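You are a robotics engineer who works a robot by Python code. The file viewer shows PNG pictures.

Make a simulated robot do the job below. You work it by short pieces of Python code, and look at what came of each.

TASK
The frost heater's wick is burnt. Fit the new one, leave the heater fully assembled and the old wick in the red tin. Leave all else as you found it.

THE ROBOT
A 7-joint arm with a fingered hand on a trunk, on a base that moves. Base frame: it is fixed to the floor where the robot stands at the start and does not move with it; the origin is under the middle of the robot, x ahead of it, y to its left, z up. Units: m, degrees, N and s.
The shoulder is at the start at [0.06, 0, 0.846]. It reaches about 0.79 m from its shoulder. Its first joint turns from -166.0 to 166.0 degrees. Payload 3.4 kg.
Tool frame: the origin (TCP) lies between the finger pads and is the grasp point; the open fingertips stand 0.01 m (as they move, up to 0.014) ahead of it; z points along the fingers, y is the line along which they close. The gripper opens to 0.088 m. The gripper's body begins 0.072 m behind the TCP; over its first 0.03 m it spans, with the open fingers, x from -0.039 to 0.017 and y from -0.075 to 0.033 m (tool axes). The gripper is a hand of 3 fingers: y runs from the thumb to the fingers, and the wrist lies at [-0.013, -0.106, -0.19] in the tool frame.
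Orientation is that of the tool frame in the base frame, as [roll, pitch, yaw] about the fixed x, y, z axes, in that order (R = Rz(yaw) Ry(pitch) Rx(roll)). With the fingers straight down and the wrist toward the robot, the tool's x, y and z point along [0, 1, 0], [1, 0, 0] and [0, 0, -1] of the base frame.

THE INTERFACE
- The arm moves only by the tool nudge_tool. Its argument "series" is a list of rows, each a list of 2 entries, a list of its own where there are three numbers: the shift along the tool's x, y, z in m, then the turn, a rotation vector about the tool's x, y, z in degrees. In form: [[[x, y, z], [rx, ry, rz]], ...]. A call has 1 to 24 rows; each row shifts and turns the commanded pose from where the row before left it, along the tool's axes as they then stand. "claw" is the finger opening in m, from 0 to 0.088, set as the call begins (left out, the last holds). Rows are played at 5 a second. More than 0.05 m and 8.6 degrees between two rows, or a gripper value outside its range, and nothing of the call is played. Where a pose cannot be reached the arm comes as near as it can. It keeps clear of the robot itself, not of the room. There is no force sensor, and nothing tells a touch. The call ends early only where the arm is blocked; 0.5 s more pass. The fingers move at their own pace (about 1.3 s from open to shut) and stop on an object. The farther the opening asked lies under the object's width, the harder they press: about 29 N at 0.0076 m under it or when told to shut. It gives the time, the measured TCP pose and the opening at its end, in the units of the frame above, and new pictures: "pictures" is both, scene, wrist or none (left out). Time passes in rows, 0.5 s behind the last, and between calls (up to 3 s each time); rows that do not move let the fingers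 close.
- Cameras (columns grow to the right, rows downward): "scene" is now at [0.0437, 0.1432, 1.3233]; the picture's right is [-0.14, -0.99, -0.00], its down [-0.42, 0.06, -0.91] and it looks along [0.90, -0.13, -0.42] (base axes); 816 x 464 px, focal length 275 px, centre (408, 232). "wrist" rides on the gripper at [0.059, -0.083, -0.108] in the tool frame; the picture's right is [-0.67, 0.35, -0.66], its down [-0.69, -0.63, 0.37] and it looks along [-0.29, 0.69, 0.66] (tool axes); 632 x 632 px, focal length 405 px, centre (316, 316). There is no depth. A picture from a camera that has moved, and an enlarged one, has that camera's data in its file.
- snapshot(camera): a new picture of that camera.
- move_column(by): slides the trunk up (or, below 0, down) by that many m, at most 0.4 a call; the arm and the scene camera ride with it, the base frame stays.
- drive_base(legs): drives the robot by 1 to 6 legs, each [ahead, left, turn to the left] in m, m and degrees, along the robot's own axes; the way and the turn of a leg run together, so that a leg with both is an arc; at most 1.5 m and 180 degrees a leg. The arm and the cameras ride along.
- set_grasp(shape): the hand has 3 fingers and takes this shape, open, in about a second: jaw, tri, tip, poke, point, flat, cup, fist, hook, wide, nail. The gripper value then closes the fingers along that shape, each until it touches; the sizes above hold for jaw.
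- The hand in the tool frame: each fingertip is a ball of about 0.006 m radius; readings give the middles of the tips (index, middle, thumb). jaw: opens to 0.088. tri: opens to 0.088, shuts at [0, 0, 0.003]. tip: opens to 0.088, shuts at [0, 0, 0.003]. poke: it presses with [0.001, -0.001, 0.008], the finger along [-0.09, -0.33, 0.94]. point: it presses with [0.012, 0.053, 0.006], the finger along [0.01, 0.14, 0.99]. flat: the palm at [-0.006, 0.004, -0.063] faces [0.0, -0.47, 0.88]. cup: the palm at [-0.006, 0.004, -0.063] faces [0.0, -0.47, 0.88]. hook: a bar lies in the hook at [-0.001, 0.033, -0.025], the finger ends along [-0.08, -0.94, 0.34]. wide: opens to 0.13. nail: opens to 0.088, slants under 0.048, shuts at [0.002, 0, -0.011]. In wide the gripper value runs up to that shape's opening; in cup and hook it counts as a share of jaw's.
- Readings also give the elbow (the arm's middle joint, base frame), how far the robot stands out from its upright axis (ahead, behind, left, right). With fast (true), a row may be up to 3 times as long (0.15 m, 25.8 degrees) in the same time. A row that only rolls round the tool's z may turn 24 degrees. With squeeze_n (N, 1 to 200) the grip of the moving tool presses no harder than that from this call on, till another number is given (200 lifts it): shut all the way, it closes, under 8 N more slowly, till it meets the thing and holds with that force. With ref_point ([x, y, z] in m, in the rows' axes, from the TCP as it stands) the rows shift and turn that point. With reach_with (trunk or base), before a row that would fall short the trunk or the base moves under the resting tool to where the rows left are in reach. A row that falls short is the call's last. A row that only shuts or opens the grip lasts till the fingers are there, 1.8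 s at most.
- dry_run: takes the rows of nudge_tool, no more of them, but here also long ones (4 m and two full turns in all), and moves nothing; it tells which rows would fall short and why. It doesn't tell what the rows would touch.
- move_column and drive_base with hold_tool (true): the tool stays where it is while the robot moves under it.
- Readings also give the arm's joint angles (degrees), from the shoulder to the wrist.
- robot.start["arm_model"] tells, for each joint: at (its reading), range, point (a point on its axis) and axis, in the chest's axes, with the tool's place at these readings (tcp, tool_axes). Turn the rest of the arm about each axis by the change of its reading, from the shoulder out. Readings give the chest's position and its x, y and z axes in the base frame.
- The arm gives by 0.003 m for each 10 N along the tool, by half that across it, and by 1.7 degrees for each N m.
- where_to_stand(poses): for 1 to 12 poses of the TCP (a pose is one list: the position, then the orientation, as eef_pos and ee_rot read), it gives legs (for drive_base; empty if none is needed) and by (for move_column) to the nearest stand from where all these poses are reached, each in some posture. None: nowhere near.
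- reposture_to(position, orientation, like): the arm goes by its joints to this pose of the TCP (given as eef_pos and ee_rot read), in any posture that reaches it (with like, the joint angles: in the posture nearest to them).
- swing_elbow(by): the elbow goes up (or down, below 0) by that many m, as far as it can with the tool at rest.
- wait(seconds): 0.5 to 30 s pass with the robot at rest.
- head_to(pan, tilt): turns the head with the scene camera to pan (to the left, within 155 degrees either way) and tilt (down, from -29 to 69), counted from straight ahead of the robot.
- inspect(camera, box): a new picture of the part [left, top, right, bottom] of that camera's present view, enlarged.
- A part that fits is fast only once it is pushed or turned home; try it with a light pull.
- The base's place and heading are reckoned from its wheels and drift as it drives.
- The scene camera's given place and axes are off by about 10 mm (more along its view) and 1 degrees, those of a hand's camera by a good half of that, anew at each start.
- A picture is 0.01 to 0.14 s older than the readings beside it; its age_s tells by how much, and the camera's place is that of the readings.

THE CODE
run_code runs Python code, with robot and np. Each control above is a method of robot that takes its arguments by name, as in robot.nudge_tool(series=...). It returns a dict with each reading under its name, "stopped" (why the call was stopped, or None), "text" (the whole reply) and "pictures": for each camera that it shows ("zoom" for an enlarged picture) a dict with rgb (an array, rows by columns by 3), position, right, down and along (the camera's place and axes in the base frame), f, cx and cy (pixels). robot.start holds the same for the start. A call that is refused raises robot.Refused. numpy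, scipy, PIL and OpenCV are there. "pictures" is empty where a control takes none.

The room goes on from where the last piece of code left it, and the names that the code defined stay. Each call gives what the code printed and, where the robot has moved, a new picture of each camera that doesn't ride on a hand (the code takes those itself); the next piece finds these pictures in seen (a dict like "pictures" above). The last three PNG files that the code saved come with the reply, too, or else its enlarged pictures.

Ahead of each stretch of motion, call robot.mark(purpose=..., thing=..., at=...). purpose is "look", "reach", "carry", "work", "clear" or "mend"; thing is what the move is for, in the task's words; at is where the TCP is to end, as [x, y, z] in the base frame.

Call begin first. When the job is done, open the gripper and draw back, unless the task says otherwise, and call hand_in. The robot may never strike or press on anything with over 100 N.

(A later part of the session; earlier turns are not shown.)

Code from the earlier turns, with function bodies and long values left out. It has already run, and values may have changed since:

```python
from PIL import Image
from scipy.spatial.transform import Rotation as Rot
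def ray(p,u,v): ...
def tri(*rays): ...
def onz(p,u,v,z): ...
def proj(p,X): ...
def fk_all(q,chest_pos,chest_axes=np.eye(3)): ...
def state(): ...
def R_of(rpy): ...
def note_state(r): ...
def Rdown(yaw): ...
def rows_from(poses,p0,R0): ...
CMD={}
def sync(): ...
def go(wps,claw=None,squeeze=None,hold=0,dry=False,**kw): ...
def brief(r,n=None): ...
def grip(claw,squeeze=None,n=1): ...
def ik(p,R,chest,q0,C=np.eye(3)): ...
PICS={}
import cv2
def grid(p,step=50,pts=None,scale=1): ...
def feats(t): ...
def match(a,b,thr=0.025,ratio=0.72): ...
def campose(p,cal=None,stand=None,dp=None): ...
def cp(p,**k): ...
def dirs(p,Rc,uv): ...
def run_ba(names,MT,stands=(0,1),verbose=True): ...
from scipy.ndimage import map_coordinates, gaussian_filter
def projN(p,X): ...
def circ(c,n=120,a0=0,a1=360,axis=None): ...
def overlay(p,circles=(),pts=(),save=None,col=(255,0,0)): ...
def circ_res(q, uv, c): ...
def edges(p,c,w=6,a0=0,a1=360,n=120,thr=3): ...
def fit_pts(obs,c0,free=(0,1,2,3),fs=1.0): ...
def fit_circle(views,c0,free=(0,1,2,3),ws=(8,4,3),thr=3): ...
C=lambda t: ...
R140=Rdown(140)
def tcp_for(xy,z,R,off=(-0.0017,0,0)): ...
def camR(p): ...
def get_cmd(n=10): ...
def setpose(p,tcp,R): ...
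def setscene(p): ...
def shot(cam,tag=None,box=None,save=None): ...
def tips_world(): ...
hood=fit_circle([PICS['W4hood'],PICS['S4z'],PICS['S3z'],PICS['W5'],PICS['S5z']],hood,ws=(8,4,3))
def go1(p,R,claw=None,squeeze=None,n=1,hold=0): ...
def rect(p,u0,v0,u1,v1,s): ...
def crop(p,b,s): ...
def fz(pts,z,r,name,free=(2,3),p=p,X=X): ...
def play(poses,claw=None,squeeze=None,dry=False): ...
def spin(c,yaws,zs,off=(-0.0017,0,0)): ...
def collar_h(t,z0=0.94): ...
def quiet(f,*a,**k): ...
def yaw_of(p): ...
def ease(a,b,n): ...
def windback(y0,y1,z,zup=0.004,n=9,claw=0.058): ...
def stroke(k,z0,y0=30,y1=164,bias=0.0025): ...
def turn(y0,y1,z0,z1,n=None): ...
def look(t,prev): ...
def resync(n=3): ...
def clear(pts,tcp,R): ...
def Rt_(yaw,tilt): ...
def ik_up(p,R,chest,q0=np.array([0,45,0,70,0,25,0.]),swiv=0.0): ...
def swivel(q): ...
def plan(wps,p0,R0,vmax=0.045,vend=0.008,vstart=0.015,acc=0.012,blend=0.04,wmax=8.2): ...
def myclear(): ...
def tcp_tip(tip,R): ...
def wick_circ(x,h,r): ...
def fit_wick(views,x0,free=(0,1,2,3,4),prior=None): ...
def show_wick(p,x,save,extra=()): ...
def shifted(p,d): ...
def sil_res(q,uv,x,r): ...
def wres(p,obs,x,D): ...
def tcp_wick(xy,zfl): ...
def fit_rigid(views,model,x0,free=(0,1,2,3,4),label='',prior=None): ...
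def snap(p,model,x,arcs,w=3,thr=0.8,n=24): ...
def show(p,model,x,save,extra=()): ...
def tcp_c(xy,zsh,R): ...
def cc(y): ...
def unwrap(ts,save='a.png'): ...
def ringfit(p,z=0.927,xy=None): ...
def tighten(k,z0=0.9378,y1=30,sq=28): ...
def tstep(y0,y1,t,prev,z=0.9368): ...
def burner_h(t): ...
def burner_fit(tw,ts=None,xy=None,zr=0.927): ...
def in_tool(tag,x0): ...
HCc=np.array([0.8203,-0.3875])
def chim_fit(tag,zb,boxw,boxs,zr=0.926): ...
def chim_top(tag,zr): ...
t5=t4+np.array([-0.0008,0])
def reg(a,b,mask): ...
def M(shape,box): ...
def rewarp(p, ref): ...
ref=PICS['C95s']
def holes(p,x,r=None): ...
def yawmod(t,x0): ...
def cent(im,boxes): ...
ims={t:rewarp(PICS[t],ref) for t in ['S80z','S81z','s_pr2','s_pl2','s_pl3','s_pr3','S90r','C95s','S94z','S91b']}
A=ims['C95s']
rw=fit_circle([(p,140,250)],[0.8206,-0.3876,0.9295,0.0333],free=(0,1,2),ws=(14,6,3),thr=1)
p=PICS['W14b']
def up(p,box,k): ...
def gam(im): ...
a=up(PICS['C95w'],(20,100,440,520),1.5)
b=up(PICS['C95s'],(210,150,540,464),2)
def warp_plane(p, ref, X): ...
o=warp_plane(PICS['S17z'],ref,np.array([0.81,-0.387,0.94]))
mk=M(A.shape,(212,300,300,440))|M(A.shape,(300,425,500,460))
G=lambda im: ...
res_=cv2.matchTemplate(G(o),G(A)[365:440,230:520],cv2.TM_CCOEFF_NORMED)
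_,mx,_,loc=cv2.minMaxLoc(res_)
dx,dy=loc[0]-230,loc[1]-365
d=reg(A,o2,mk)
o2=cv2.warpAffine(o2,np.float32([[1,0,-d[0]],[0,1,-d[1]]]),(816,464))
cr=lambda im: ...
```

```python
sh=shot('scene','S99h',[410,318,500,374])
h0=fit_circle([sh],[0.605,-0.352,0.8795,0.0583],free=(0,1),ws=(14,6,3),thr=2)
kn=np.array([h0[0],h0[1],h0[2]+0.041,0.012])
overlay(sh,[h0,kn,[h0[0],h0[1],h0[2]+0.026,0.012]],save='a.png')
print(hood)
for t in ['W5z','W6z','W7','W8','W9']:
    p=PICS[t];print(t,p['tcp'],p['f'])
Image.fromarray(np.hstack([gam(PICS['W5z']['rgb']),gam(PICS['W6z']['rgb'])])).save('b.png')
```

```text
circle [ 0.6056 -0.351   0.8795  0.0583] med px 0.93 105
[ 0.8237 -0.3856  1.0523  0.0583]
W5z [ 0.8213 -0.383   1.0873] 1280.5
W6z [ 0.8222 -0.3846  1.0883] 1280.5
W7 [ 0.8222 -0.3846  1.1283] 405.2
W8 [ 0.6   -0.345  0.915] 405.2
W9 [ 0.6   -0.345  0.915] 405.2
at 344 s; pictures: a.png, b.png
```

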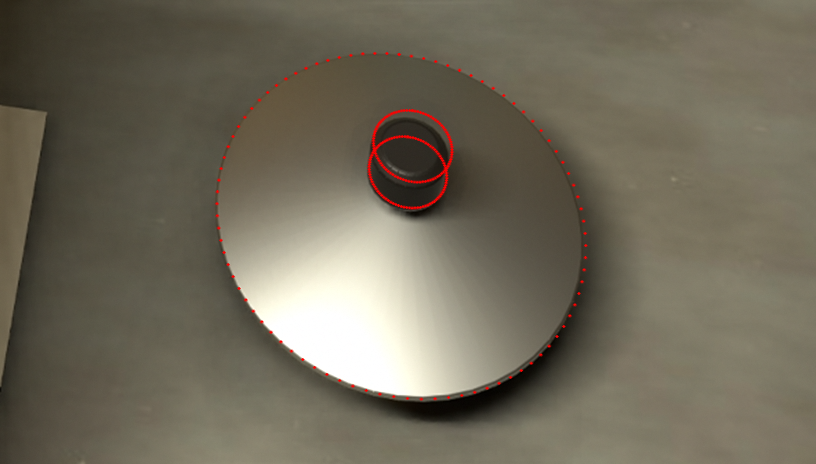

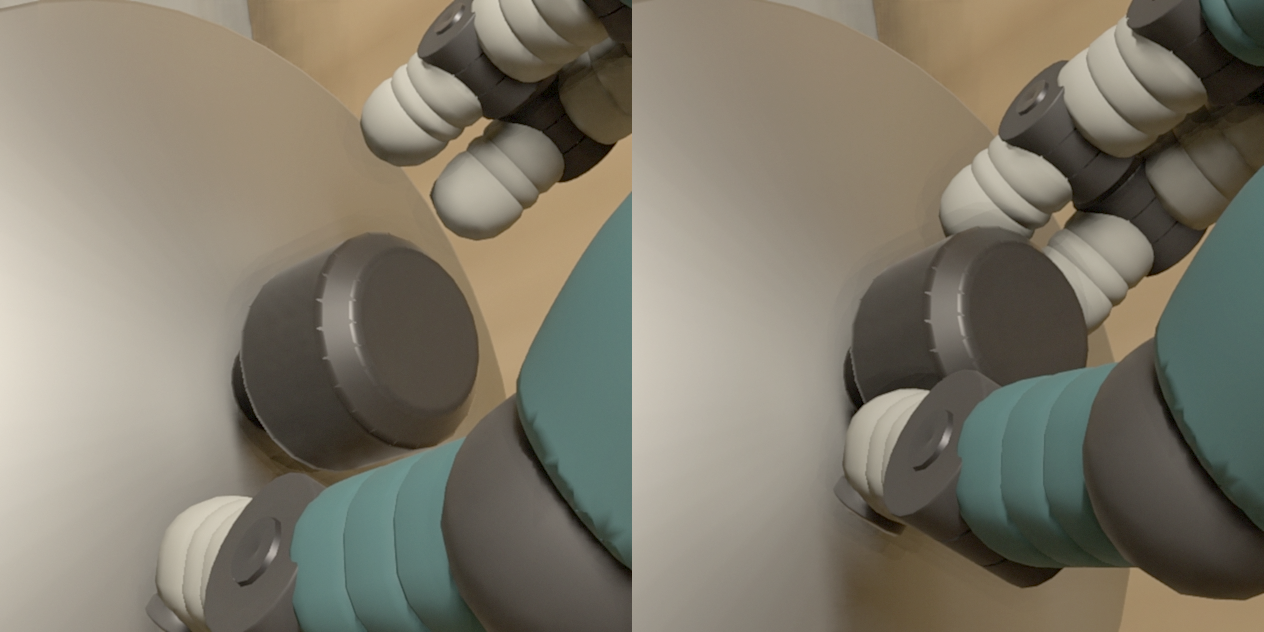

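```python
robot.mark(purpose="clear",thing="chimney",at=[float(t5[0]),float(t5[1]),1.06])
r=go1(np.r_[t5,1.0118],R140,claw=0.075,squeeze=20,n=1,hold=1)
hv=np.array([0.6045,-0.3510,0.945])
robot.mark(purpose="reach",thing="hood",at=[0.6045,-0.351,0.916])
poses=plan([(np.r_[t5,1.068],R140),([0.71,-0.368,1.068],R140),([0.6045,-0.351,1.00],R140),(hv,R140)],CMD['p'],CMD['R'],blend=0.025)
print(np.round([p for p,_ in poses],3))
k=next(i for i,(p,_) in enumerate(poses) if p[2]>1.055)
robot.dry_run(series=rows_from(poses,CMD['p'],CMD['R']))['text']
r=play(poses)
print(myclear()[0])
wz=shot('wrist','W100z',[60,250,420,610]);sz=shot('scene','S100z',[425,232,517,284],save='b.png')
h1=fit_circle([wz],[0.6055,-0.351,0.880,0.0583],free=(0,1,2),ws=(14,6,3),thr=2)
overlay(wz,[h1,[h1[0],h1[1],h1[2]+0.039,0.012],[h1[0],h1[1],h1[2]+0.026,0.012]],save='a.png')
```

```text
rows 2 t=345.1 pos [ 0.8181 -0.3867  1.013 ] rot [-179.9, -0.1, 140.1] err mm [-1.6  1.3  1.2] deg [-0.01  0.14  0.1 ] open 0.0603 q [4.7, 47.5, 5.8, 60.5, 31.0, 52.3, -67.2] elbow [0.4558, -0.4732, 1.2648] chest [0.1816, -0.4581, 1.1144]
[[0.0063, 0.038, 0.003], [-0.0109, 0.0383, 0.0027], [-0.0001, -0.0359, 0.0019]]
[[ 0.82  -0.388  1.026]
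 [ 0.819 -0.388  1.05 ]
 [ 0.803 -0.385  1.067]
 [ 0.761 -0.377  1.068]
 [ 0.719 -0.37   1.066]
 [ 0.68  -0.363  1.049]
 [ 0.643 -0.357  1.025]
 [ 0.615 -0.353  1.005]
 [ 0.605 -0.351  0.985]
 [ 0.604 -0.351  0.969]
 [ 0.604 -0.351  0.961]
 [ 0.604 -0.351  0.953]
 [ 0.604 -0.351  0.945]]
rows 13 t=348.9 pos [ 0.6048 -0.3514  0.9458] rot [-179.9, 0.0, 140.1] err mm [ 0.3 -0.4  0.8] deg [-0.08  0.06  0.1 ] open 0.0767 q [11.3, 13.1, 16.1, 129.7, 65.2, 24.9, -104.7] elbow [0.3292, -0.4686, 1.3651] chest [0.1811, -0.4581, 1.1143]
[[0.0034, 0.0401, 0.0048], [-0.0085, 0.045, 0.0029], [0.0006, -0.0453, 0.0025]]
0.11399678531145269
circle [ 0.6059 -0.3507  0.8789  0.0583] med px 0.48 104
at 349 s; pictures: scene, b.png, a.png
```

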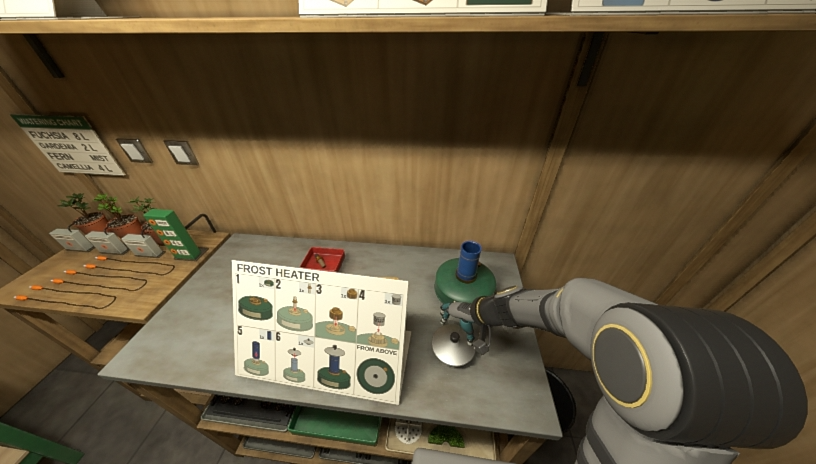

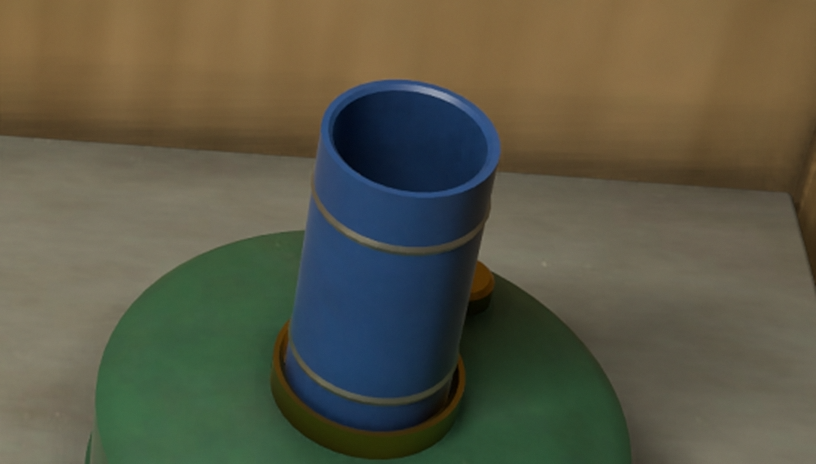

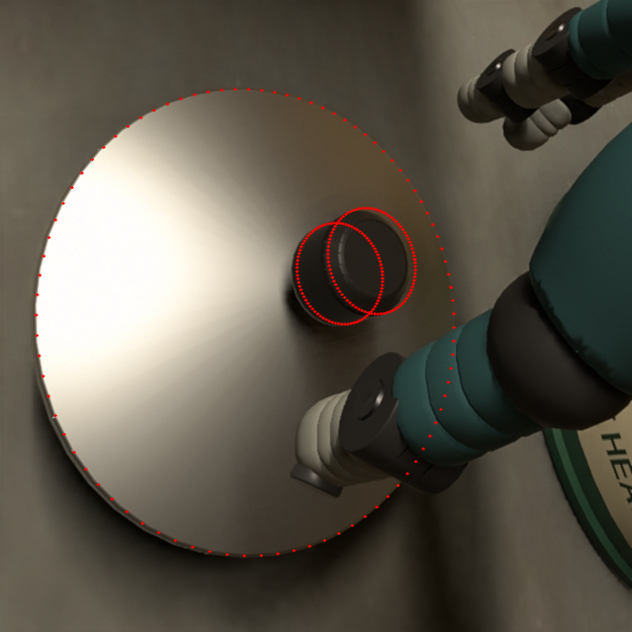

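```python
for t,zz in [('W7',0.036),('W8',0.036),('W9',0.036)]:
    p=PICS[t];c=quiet(fit_circle,[(p,60,280)],np.r_[p['tcp']+p['R']@np.array([-0.004,0,zz]),0.0583],free=(0,1,2),ws=(10,6,3),thr=2);print(t,np.round(p['R'].T@(c[:3]-p['tcp'])*1000,1))
g=tcp_for(h1[:2],0.9145,R140,off=(-0.0005,0,0))
r=go([(np.r_[g[:2],0.935],R140),(g,R140)],blend=0.006,vstart=0.010,claw=0.044)
print(r['fingertips'])
wz=shot('wrist','W101z',[80,240,440,600]);wk=shot('wrist','W101k',[250,320,400,470])
h2=fit_circle([(wz,60,290)],h1,free=(0,1,2),ws=(10,6,3),thr=2)
print('in tool',np.round(R140.T@(h2[:3]-CMD['p'])*1000,1))
overlay(wz,[h2],save='a.png')
wk2=dict(wk);wk2['rgb']=gam(wk['rgb']);overlay(wk2,[[h2[0],h2[1],h2[2]+0.038,0.0122],[h2[0],h2[1],h2[2]+0.0255,0.0122]],save='b.png')
```

```text
W7 [-3.8  0.1 35.9]
W8 [-7.4 -0.6 35. ]
W9 [-9.1 -0.  34.7]
rows 4 t=350.2 pos [ 0.6061 -0.3501  0.9152] rot [-179.9, 0.0, 140.1] err mm [0.6 0.3 0.7] deg [-0.08  0.06  0.1 ] open 0.0391 q [13.5, 19.2, 18.6, 129.8, 74.5, 21.3, -116.5] elbow [0.3556, -0.4785, 1.3484] chest [0.1811, -0.4581, 1.1143]
[[0.0047, 0.0259, 0.0029], [-0.0085, 0.0251, 0.0028], [0.0, -0.0229, 0.0012]]
circle [ 0.6061 -0.3508  0.8791  0.0583] med px 0.55 116
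in tool [-0.7  0.1 35.4]
at 350 s; pictures: scene, a.png, b.png
```

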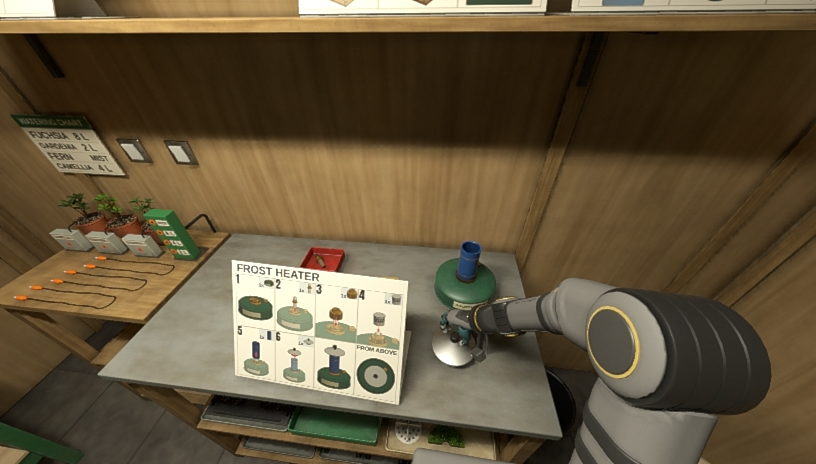

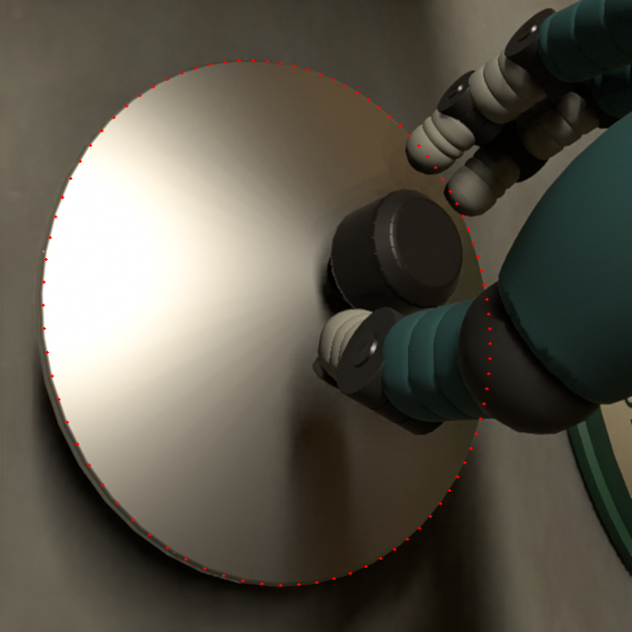

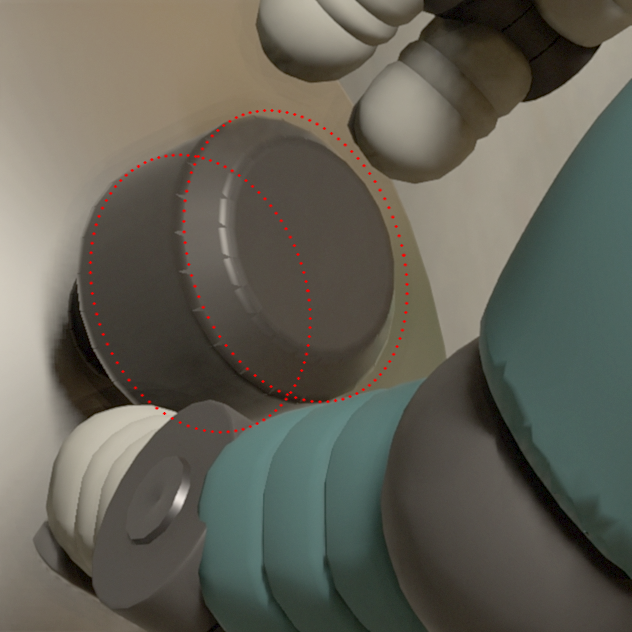

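```python
r=grip(0.010,7,4)
wz=shot('wrist','W102z',[80,240,440,600]);wk=shot('wrist','W102k',[250,320,400,470])
h3=fit_circle([(wz,60,290)],h2,free=(0,1,2),ws=(10,6,3),thr=2)
print('in tool',np.round(R140.T@(h3[:3]-CMD['p'])*1000,1))
wk2=dict(wk);wk2['rgb']=gam(wk['rgb']);overlay(wk2,[[h2[0],h2[1],h2[2]+0.038,0.0122],[h2[0],h2[1],h2[2]+0.0255,0.0122]],save='b.png')
```

```text
rows 4 t=351.5 pos [ 0.6061 -0.3501  0.9153] rot [-179.9, 0.0, 140.1] err mm [0.6 0.3 0.8] deg [-0.08  0.06  0.1 ] open 0.0212 q [13.6, 19.1, 18.6, 129.8, 74.5, 21.3, -116.5] elbow [0.3556, -0.4785, 1.3484] chest [0.1811, -0.4581, 1.1143]
[[0.0048, 0.0161, 0.0028], [-0.0091, 0.016, 0.0029], [0.0002, -0.0146, 0.002]]
circle [ 0.6069 -0.3502  0.879   0.0583] med px 0.47 102
in tool [-0.9  1.1 35.5]
at 352 s; pictures: scene, b.png
```

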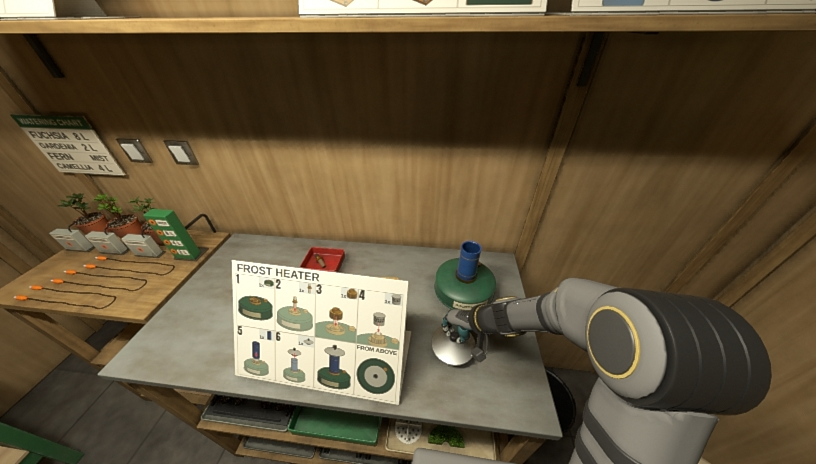

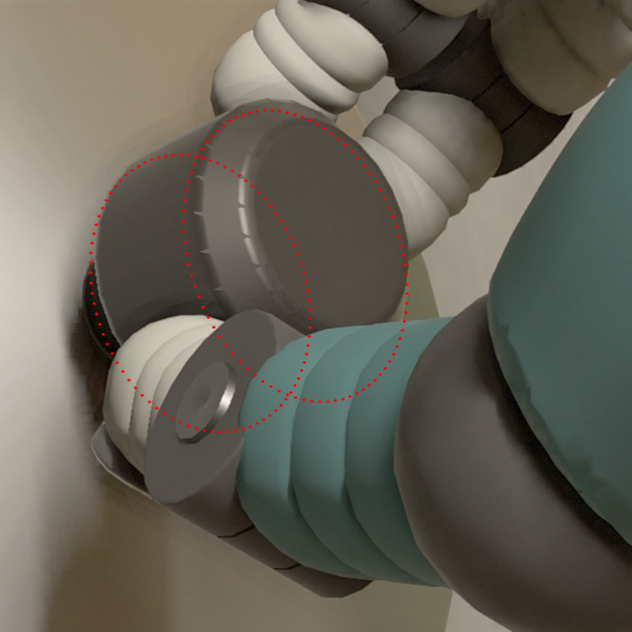

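```python
robot.mark(purpose="carry",thing="hood",at=[0.8203,-0.3875,1.088])
p0=CMD['p'].copy()
poses=[(p0+[0,0,dz],R140) for dz in (0.0,0.006,0.018,0.035)]
r=play(poses,claw=0.008,squeeze=10)
wz=shot('wrist','W103z',[80,240,440,600]);wk=shot('wrist','W103k',[250,320,400,470])
h4=fit_circle([(wz,60,290)],h3+[0,0,0.035,0],free=(0,1,2),ws=(10,6,3),thr=2)
print('in tool',np.round(R140.T@(h4[:3]-CMD['p'])*1000,1))
overlay(wz,[h4],save='a.png')
wk2=dict(wk);wk2['rgb']=gam(wk['rgb']);overlay(wk2,[[h2[0],h2[1],h2[2]+0.038+0.035,0.0122],[h2[0],h2[1],h2[2]+0.0255+0.035,0.0122]],save='b.png')
```

```text
rows 4 t=352.9 pos [ 0.6048 -0.3495  0.9498] rot [-179.9, 0.0, 140.1] err mm [-0.7  0.9  0.3] deg [-0.08  0.06  0.1 ] open 0.0196 q [11.0, 12.6, 16.0, 129.5, 64.1, 25.2, -103.1] elbow [0.333, -0.4698, 1.3618] chest [0.1811, -0.458, 1.1143]
[[0.0048, 0.0161, 0.0028], [-0.0106, 0.0151, 0.0031], [0.0002, -0.0146, 0.002]]
circle [ 0.6072 -0.3507  0.9138  0.0583] med px 0.54 103
in tool [-1.5  0.9 35.7]
at 353 s; pictures: scene, a.png, b.png
```

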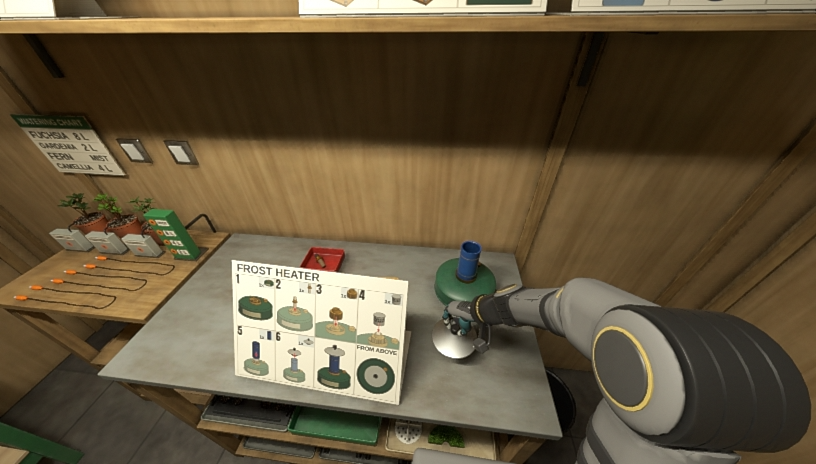

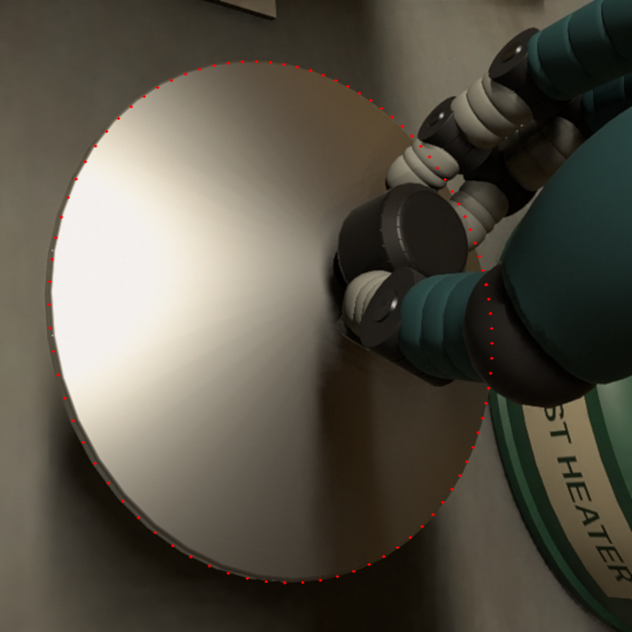

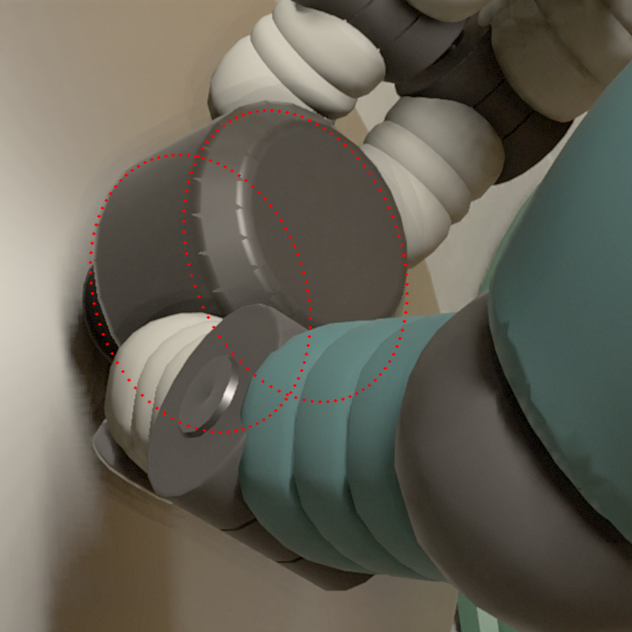

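```python
CT=np.array([0.8206,-0.3877])
tg=tcp_for(CT,1.112,R140,off=(-0.0017,0.0009,0))
wps=[([0.615,-0.352,1.04],R140),([0.71,-0.368,1.124],R140),(np.r_[tg[:2],1.124],R140),(tg,R140)]
poses=plan(wps,CMD['p'],CMD['R'],blend=0.04,vmax=0.04,acc=0.008)
print(np.round([p for p,_ in poses],3).tolist())
txt=robot.dry_run(series=rows_from(poses,CMD['p'],CMD['R']))['text'];print(txt)
r=play(poses)
wz=shot('wrist','W104z',[40,240,440,632]);sz=shot('scene','S104z',[425,212,525,269])
h5=fit_circle([(wz,60,290)],np.r_[CMD['p']+R140@np.array([-0.0017,0.0009,0.0357]),0.0583],free=(0,1,2),ws=(10,6,3),thr=2)
print('in tool',np.round(R140.T@(h5[:3]-CMD['p'])*1000,1))
overlay(wz,[h5,[*HCc,0.926,0.0333]],save='a.png');Image.fromarray(sz['rgb']).save('b.png')
```

```text
[[0.607, -0.351, 0.964], [0.609, -0.351, 0.985], [0.613, -0.352, 1.013], [0.625, -0.354, 1.043], [0.65, -0.358, 1.071], [0.679, -0.363, 1.097], [0.71, -0.368, 1.117], [0.742, -0.374, 1.124], [0.77, -0.379, 1.124], [0.791, -0.382, 1.124], [0.806, -0.385, 1.124], [0.815, -0.387, 1.124], [0.819, -0.387, 1.12], [0.819, -0.387, 1.112]]
every row is in reach
fingertips at the last pose, as now bent (base frame): [[0.825, -0.372, 1.109], [0.836, -0.382, 1.109], [0.809, -0.399, 1.11]]
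rows 14 t=356.2 pos [ 0.8195 -0.3877  1.1115] rot [-179.9, -0.1, 140.1] err mm [ 0.8 -0.4 -0.5] deg [-0.01  0.14  0.1 ] open 0.0192 q [4.9, 45.8, 8.0, 45.1, 24.2, 66.8, -56.3] elbow [0.4516, -0.4743, 1.273] chest [0.1816, -0.4581, 1.1143]
[[0.0048, 0.0161, 0.0028], [-0.0088, 0.0147, 0.0027], [0.001, -0.0153, 0.0023]]
circle [ 0.8202 -0.3863  1.0765  0.0583] med px 0.51 95
in tool [-0.5  1.7 35.5]
at 356 s; pictures: scene, a.png, b.png
```

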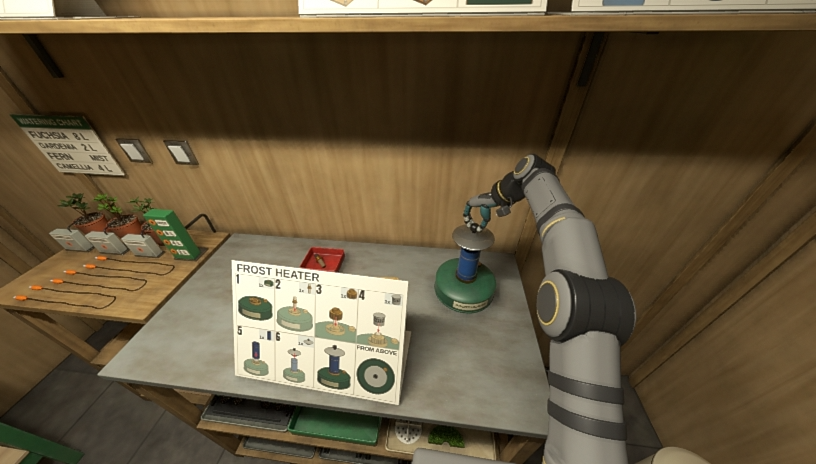

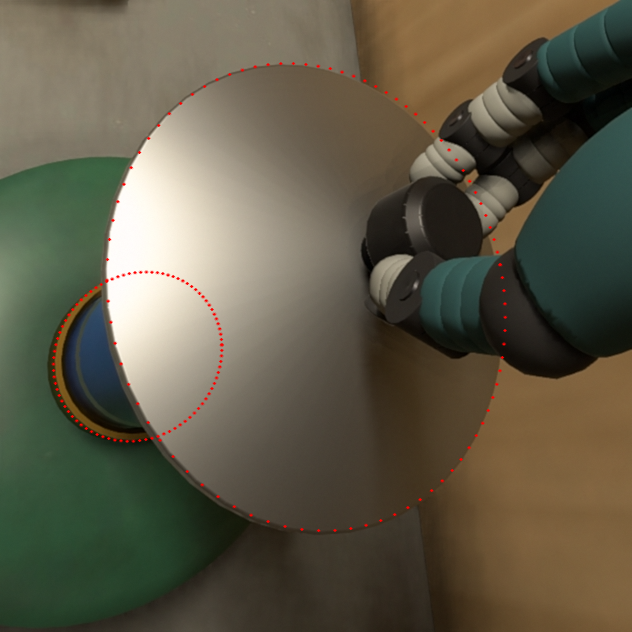

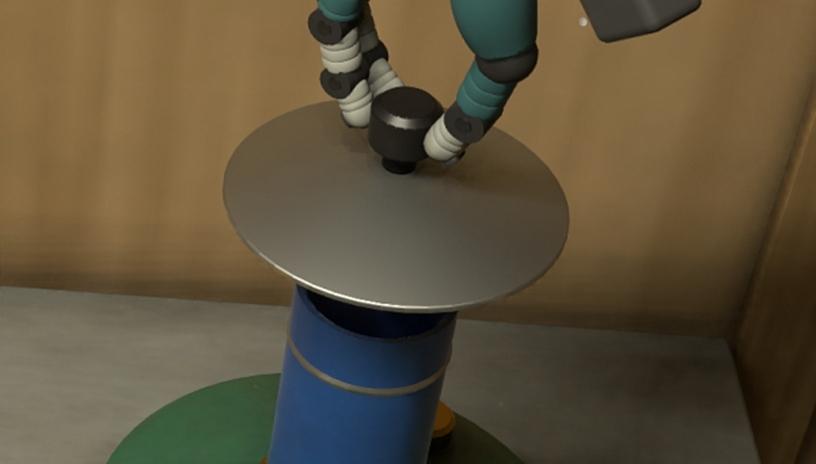

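```python
wk=shot('wrist','W104k',[250,320,400,470]);wr=shot('wrist','W104r',[50,390,190,530])
Image.fromarray(np.hstack([gam(PICS['W103k']['rgb']),gam(wk['rgb'])])).save('a.png');Image.fromarray(gam(wr['rgb'])).save('b.png')
```

```text
at 356 s; pictures: a.png, b.png
```

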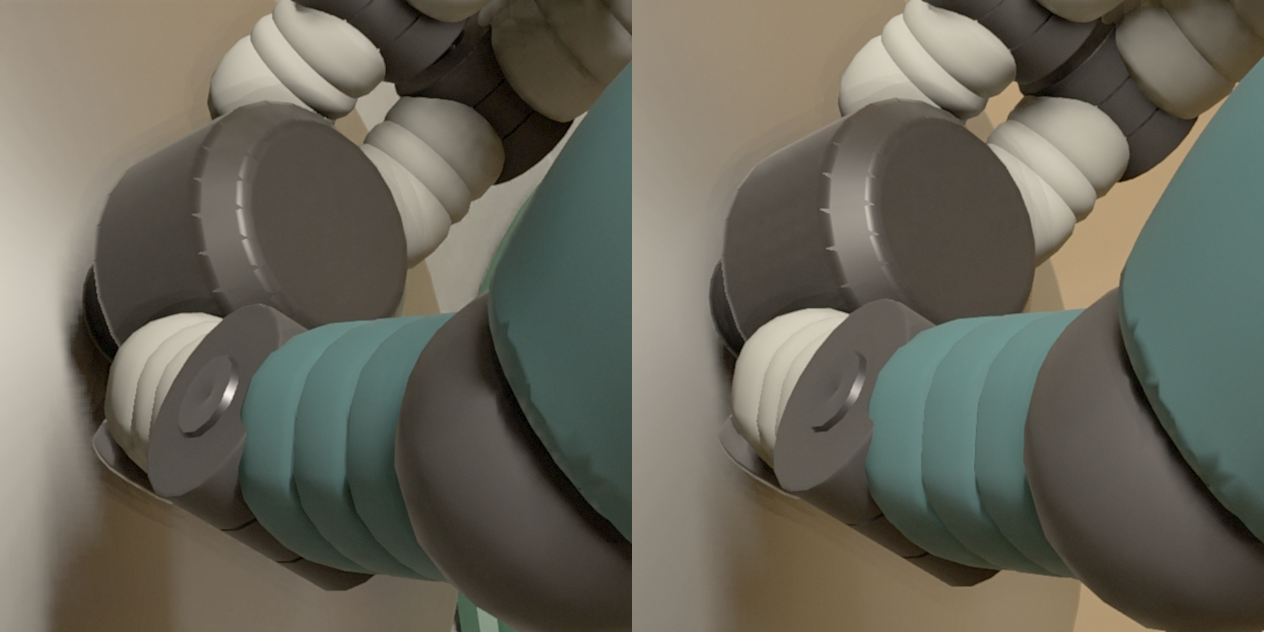

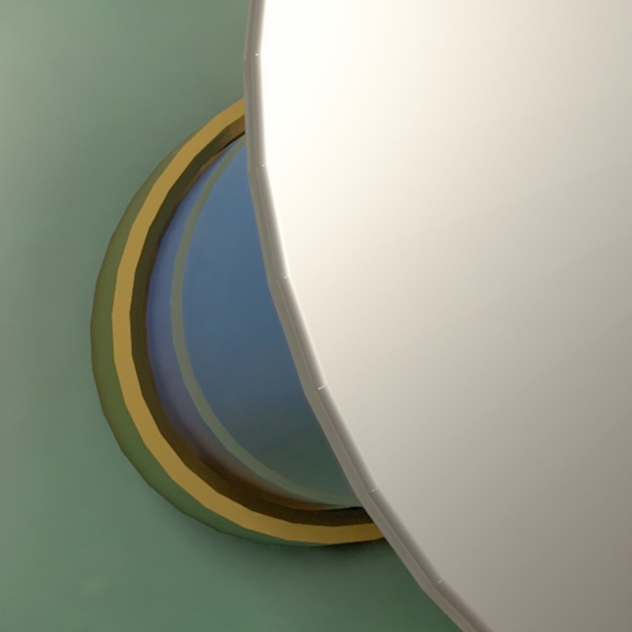

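```python
def outer_edges(p,c,w,a0,a1,n=60,thr=2.0):
    # outermost clear edge along the normal
    q=cp(p);P=projN(q,circ(c,n,a0,a1));ce=projN(q,np.array(c[:3]))[0];t=np.gradient(P,axis=0);t/=np.linalg.norm(t,axis=1)[:,None];N=np.c_[t[:,1],-t[:,0]]
    N*=np.sign(((P-ce)*N).sum(1))[:,None]
    im=gaussian_filter(p['rgb'].astype(float),(0.8,0.8,0));s=np.arange(-w,w+.01,0.25);out=[]
    for a,nn in zip(P,N):
        xy=a[None]+s[:,None]*nn[None]-0.5
        if xy.min()<1 or xy[:,0].max()>im.shape[1]-2 or xy[:,1].max()>im.shape[0]-2: continue
        v=np.array([map_coordinates(im[...,k],[xy[:,1],xy[:,0]],order=1) for k in range(3)])
        g=gaussian_filter(np.linalg.norm(np.gradient(v,0.25,axis=1),axis=0),1.5)
        js=[j for j in range(2,len(s)-2) if g[j]>=g[j-1] and g[j]>g[j+1] and g[j]>max(thr,0.18*g.max())]
        if js: out.append(xy[js[-1]]+0.5)
    return np.array(out).reshape(-1,2)
MH=dict(near=(-0.0007,0.0583),f1=(0.0007,0.0583),f2=(0.0007,0.0583))
def hobs(p,x,A,w):
    q=cp(p);d=np.array(x[:2])-q['position'][:2];az=np.degrees(np.arctan2(-d[1],-d[0]))
    return {k:outer_edges(p,wick_circ(x,*MH[k]),w,az+a0,az+a1) for k,(a0,a1) in A.items()}
AW=dict(near=(-60,60),f1=(-150,-75),f2=(75,135));AS=dict(near=(-80,80),f1=(-155,-95),f2=(95,140))
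def hfit(views,x0,label=''):
    x=np.array(x0,float)
    for w in (9,6,5): x=quiet(fit_rigid,[(p,hobs(p,x,A,w),wt) for p,A,wt in views],MH,x)
    x=fit_rigid([(p,hobs(p,x,A,5),wt) for p,A,wt in views],MH,x,label=label);return x
xb=hfit([(PICS['W100z'],AW,1)],[*h1[:3],0,0],'bench hover')
xb=hfit([(PICS['W101z'],AW,1)],[*h2[:3],0,0],'bench grip')
xs=hfit([(PICS['S99h'],AS,1)],[*h0[:3],0,0],'bench scene')
xw=hfit([(PICS['W104z'],AW,1)],[*h5[:3],0,0],'now wrist')
S=PICS['S104z']
xs2=hfit([(S,AS,1)],[*h5[:3],0,0],'now scene')
cs=fit_circle([PICS['S100z']],[0.8212,-0.3869,1.0327,0.0288],free=(0,1),ws=(8,4,3),thr=2)
cs2=fit_circle([(S,110,250)],cs,free=(0,1),ws=(4,3),thr=2)
rw=fit_circle([(wr,125,250)],[*HCc,0.927,0.0333],free=(0,1),ws=(8,4,3),thr=1.5)
show(PICS['W104z'],MH,xw,'a.png',[rw]);show(S,MH,xs2,'b.png',[cs2])
```

```text
bench hover [ 0.6057 -0.3513  0.8784] tilt deg [1.33 0.24] med px 0.5
bench grip [ 0.606  -0.3512  0.8782] tilt deg [ 1.1  -0.21] med px 0.5
bench scene [ 0.5908 -0.3502  0.9068] tilt deg [-1.51  3.45] med px 1.05
now wrist [ 0.8195 -0.387   1.0762] tilt deg [-0.44  1.56] med px 0.51
now scene [ 0.8222 -0.3871  1.0746] tilt deg [-1.11  1.  ] med px 0.24
circle [ 0.8232 -0.3872  1.0327  0.0288] med px 0.04 115
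circle [ 0.8232 -0.3873  1.0327  0.0288] med px 0.02 102
circle [ 0.8206 -0.387   0.927   0.0333] med px 0.25 120
at 356 s; pictures: a.png, b.png
```

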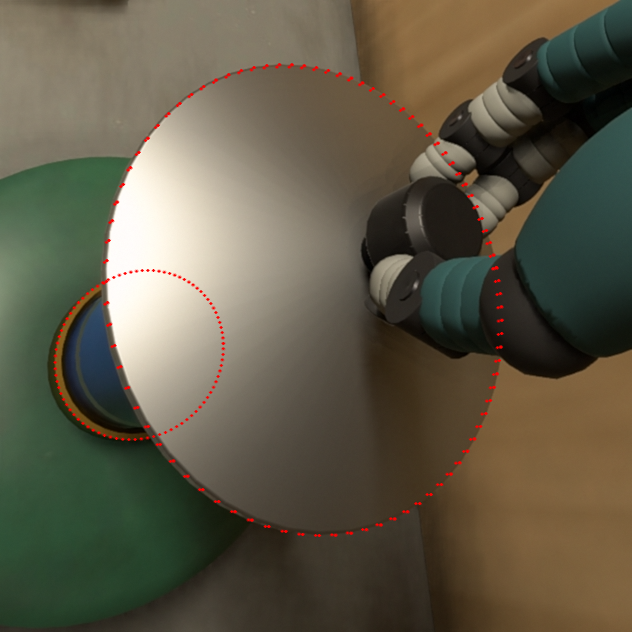

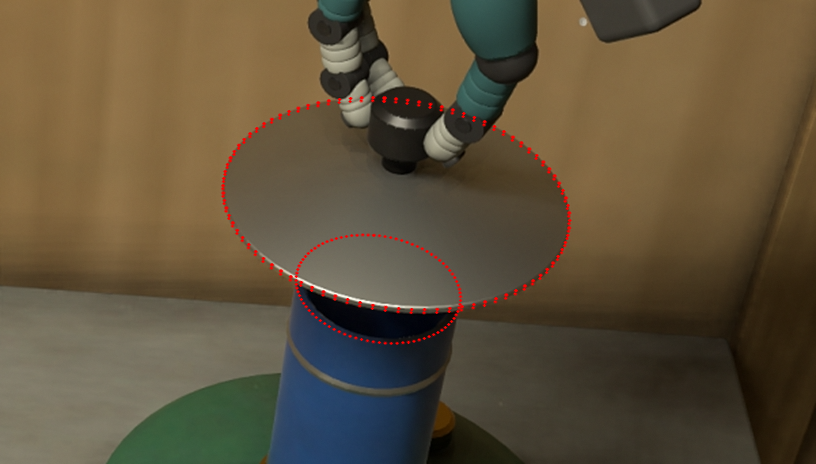

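```python
dR=Rot.from_rotvec(np.radians([0.9,-1.2,0])).as_matrix()
Rh=dR@R140
cen=xw[:3].copy()
pn=cen+dR@(CMD['p']-cen)+np.array([0.0012,-0.0001,0])
z0=pn[2];print(pn)
poses=[(np.r_[pn[:2],z0-d],Rh) for d in (0.004,0.009,0.013,0.016,0.019)]
r=play(poses)
def hood_now(tag,rimz):
    wz=shot('wrist',tag+'w',[40,240,440,632]);S=shot('scene',tag+'s',[425,216,525,273]);wr=shot('wrist',tag+'r',[60,385,200,525])
    xw=hfit([(wz,AW,1)],[*(CMD['p']+CMD['R']@np.array([-0.0004,0.0008,0.0358])),0,0],'wrist')
    xs=hfit([(S,AS,1)],[0.823,-0.3872,rimz,0,0],'scene')
    cs2=fit_circle([(S,110,250)],[*cs[:2],cs[2]-0.0205,0.0293],free=(0,1,2),ws=(4,3),thr=2) if False else cs
    rw=fit_circle([(wr,125,250)],[*HCc,0.927,0.0333],free=(0,1),ws=(10,4,3),thr=1.5)
    print('in tool',np.round(CMD['R'].T@(xw[:3]-CMD['p'])*1000,1))
    show(wz,MH,xw,'a.png',[rw]);show(S,MH,xs,'b.png',[cs]);return xw,xs,rw
xw2,xs3,rw=hood_now('H105',1.056)
```

```text
[ 0.8192 -0.388   1.112 ]
rows 5 t=358.1 pos [ 0.8203 -0.3868  1.0923] rot [178.5, 0.4, 140.1] err mm [ 1.1  1.2 -0.7] deg [-0.01 -0.07  0.1 ] open 0.019 q [6.5, 43.8, 9.4, 52.5, 26.1, 61.0, -60.0] elbow [0.4438, -0.479, 1.2798] chest [0.1817, -0.4581, 1.1143]
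[[0.0048, 0.0161, 0.0028], [-0.0088, 0.0147, 0.0027], [0.001, -0.0153, 0.0023]]
wrist [ 0.8206 -0.3871  1.0572] tilt deg [0.45 0.2 ] med px 0.55
scene [ 0.8223 -0.3869  1.0565] tilt deg [ 0.02 -0.24] med px 0.22
circle [ 0.8203 -0.3877  0.927   0.0333] med px 0.25 120
in tool [-0.3  0.7 35.8]
at 358 s; pictures: scene, a.png, b.png
```

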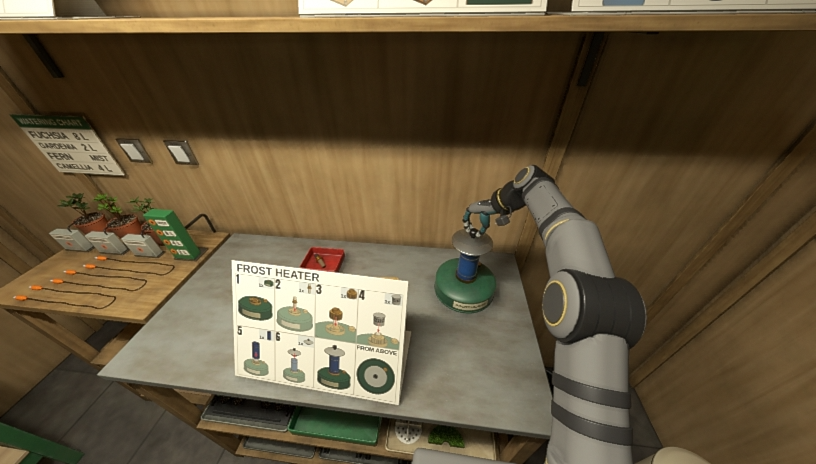

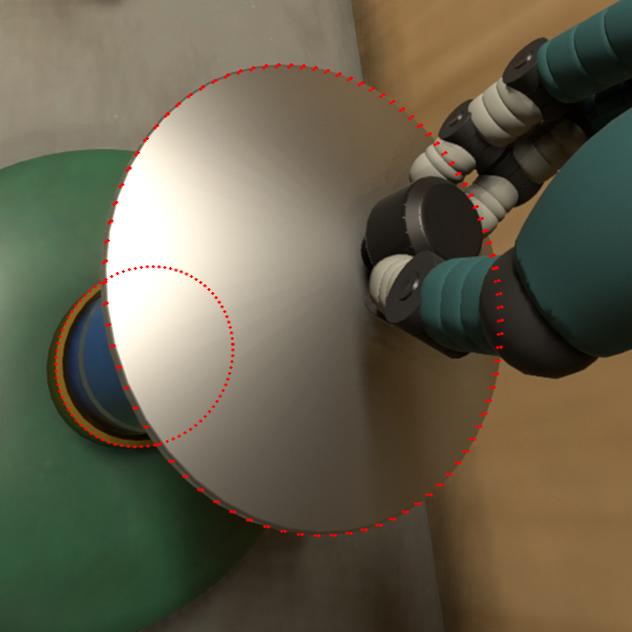

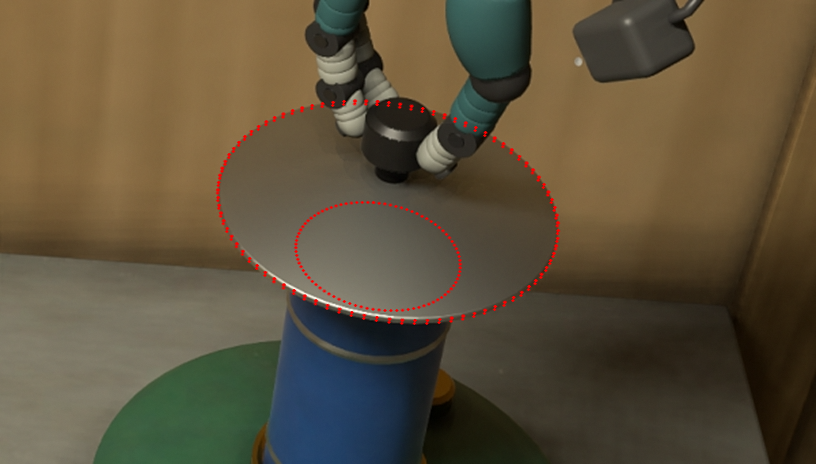

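```python
t6=pn[:2].copy()
robot.mark(purpose="work",thing="hood",at=[float(t6[0]),float(t6[1]),1.0815])
poses=[(np.r_[t6,z],Rh) for z in (1.091,1.088,1.085,1.083,1.0815,1.0815)]
r=play(poses,claw=0.0,squeeze=20)
xw3,xs4,rw=hood_now('H106',1.0515)
for t in ['S3z','S4z','S5z']:
    p=PICS[t];print(t,p['stand'],p['position'],p['f'])
```

```text
rows 6 t=359.7 pos [ 0.819  -0.3872  1.0862] rot [178.3, 0.5, 139.9] err mm [-0.2  0.8  4.7] deg [ 0.08 -0.28 -0.09] open 0.0181 q [6.8, 43.6, 9.7, 54.3, 26.4, 59.3, -60.8] elbow [0.4417, -0.479, 1.282] chest [0.1811, -0.4583, 1.1144]
[[0.0053, 0.0154, 0.0025], [-0.0096, 0.0138, 0.002], [0.0012, -0.0144, 0.0019]]
wrist [ 0.8207 -0.387   1.0468] tilt deg [0.3  0.57] med px 0.49
scene [ 0.8224 -0.3868  1.0508] tilt deg [ 0.11 -0.07] med px 0.26
circle [ 0.8203 -0.387   0.927   0.0333] med px 0.66 69
in tool [-0.3  0.9 34.7]
S3z 2 [ 0.2208 -0.2828  1.5498] 1327.3
S4z 2 [ 0.2208 -0.2828  1.5498] 1592.8
S5z 2 [ 0.2208 -0.2828  1.5498] 2123.7
at 360 s; pictures: scene, a.png, b.png
```

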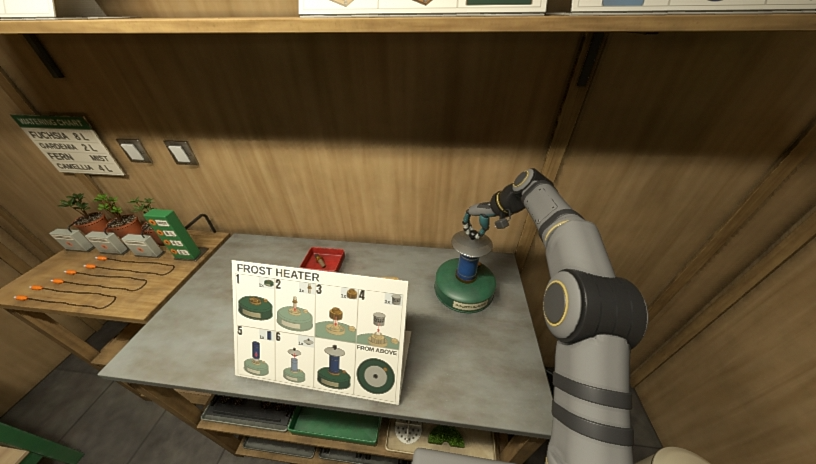

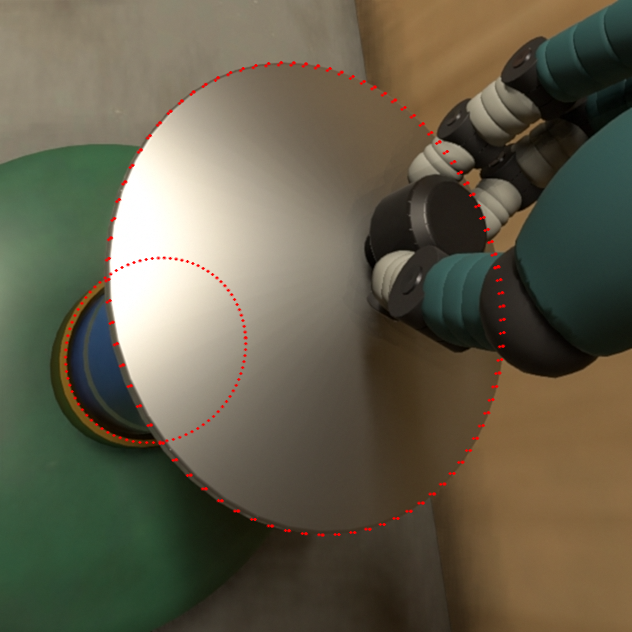

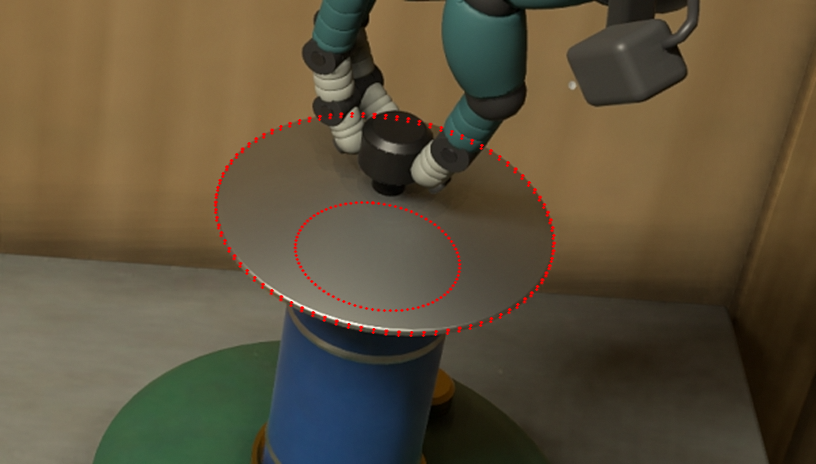

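```python
poses=[(np.r_[t6,z],Rh) for z in (1.085,1.088,1.0905,1.0905)]
r=play(poses)
xw4,xs5,rw=hood_now('H107',1.0515)
a,b=PICS['H106s']['rgb'],PICS['H107s']['rgb']
for n,bx in dict(hood_front=(300,295,470,340),hood_left=(205,170,260,270),band=(290,335,440,372),tank=(100,345,270,460)).items(): print(n,reg(a,b,M(a.shape,bx)))
```

```text
rows 4 t=360.8 pos [ 0.8195 -0.3877  1.0899] rot [178.5, 0.2, 140.1] err mm [ 0.3  0.3 -0.6] deg [0.12 0.08 0.1 ] open 0.0173 q [6.7, 43.6, 9.6, 53.4, 26.2, 60.4, -60.3] elbow [0.4417, -0.479, 1.282] chest [0.1816, -0.4581, 1.1143]
[[0.0053, 0.0154, 0.0025], [-0.0096, 0.0138, 0.002], [0.0012, -0.0144, 0.0019]]
wrist [ 0.8215 -0.3872  1.055 ] tilt deg [ 0.34 -0.57] med px 0.57
scene [ 0.8218 -0.387   1.0539] tilt deg [-0.19 -1.  ] med px 0.23
circle [ 0.8213 -0.3875  0.927   0.0333] med px 0.25 118
in tool [-1.   1.2 35.6]
hood_front [ 1.53 -4.21]
hood_left [ 1.86 -4.52]
band [ 0.8  -0.21]
tank [ 0.33 -0.2 ]
at 361 s; pictures: scene, a.png, b.png
```

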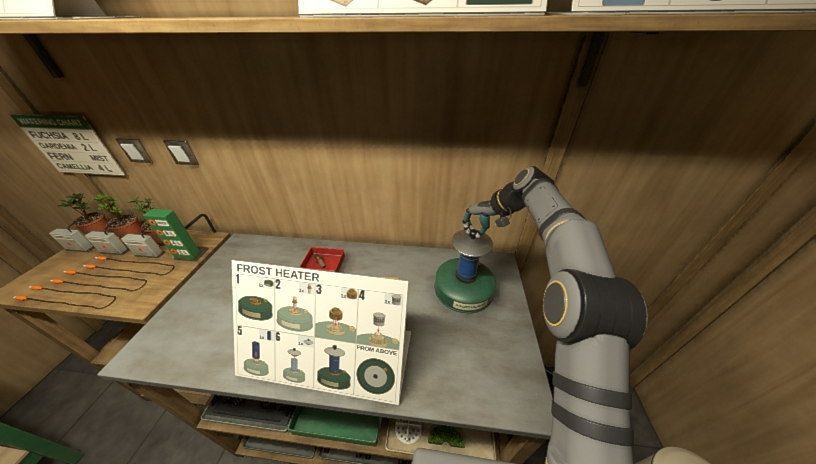

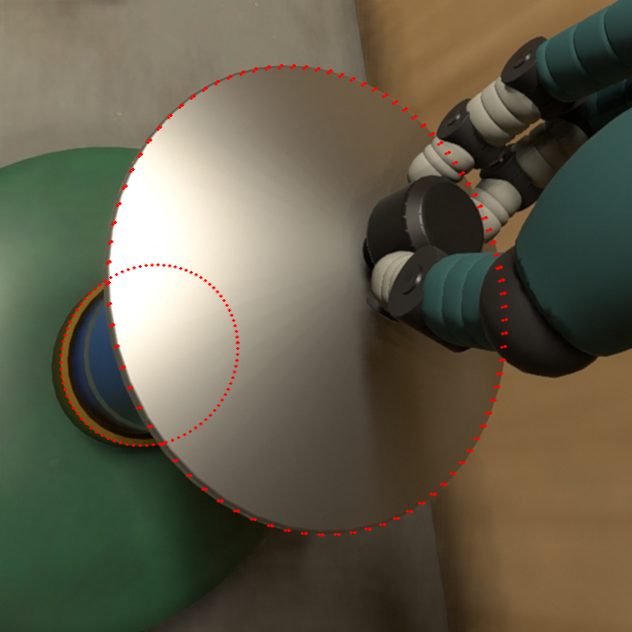

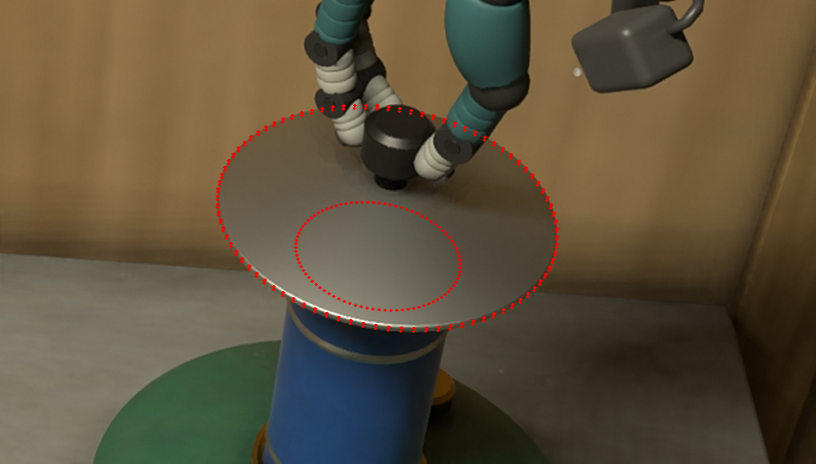

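```python
t7=t6+np.array([0.0002,0.0])
poses=[(np.r_[t7,z],Rh) for z in (1.096,1.102,1.105,1.102,1.097,1.092,1.088,1.084,1.080,1.0775,1.0765,1.0765)]
r=play(poses)
xw5,xs6,rw=hood_now('H108',1.051)
a,b=PICS['H106s']['rgb'],PICS['H108s']['rgb']
for n,bx in dict(hood_front=(300,295,470,340),hood_left=(205,170,260,270),band=(290,335,440,372),tank=(100,345,270,460)).items(): print(n,reg(a,b,M(a.shape,bx)))
```

```text
rows 12 t=363.2 pos [ 0.8195 -0.3878  1.0853] rot [178.0, 0.5, 139.8] err mm [0.1 0.2 8.8] deg [ 0.31 -0.47 -0.19] open 0.0177 q [7.0, 43.6, 10.1, 54.7, 26.4, 58.8, -61.1] elbow [0.4425, -0.4822, 1.2785] chest [0.1792, -0.4587, 1.115]
[[0.004, 0.0149, 0.0033], [-0.0096, 0.0138, 0.002], [-0.0004, -0.0139, 0.0019]]
wrist [ 0.8211 -0.3877  1.0427] tilt deg [0.11 0.61] med px 0.26
scene [ 0.8224 -0.3876  1.0509] tilt deg [ 0.06 -0.07] med px 0.25
circle [ 0.8206 -0.3878  0.927   0.0333] med px 1.02 52
in tool [-1.   0.4 33.9]
hood_front [ 0.88 -0.92]
hood_left [ 2.2  -0.32]
band [-0.78 -0.42]
tank [-0.53  0.21]
at 363 s; pictures: scene, a.png, b.png
```

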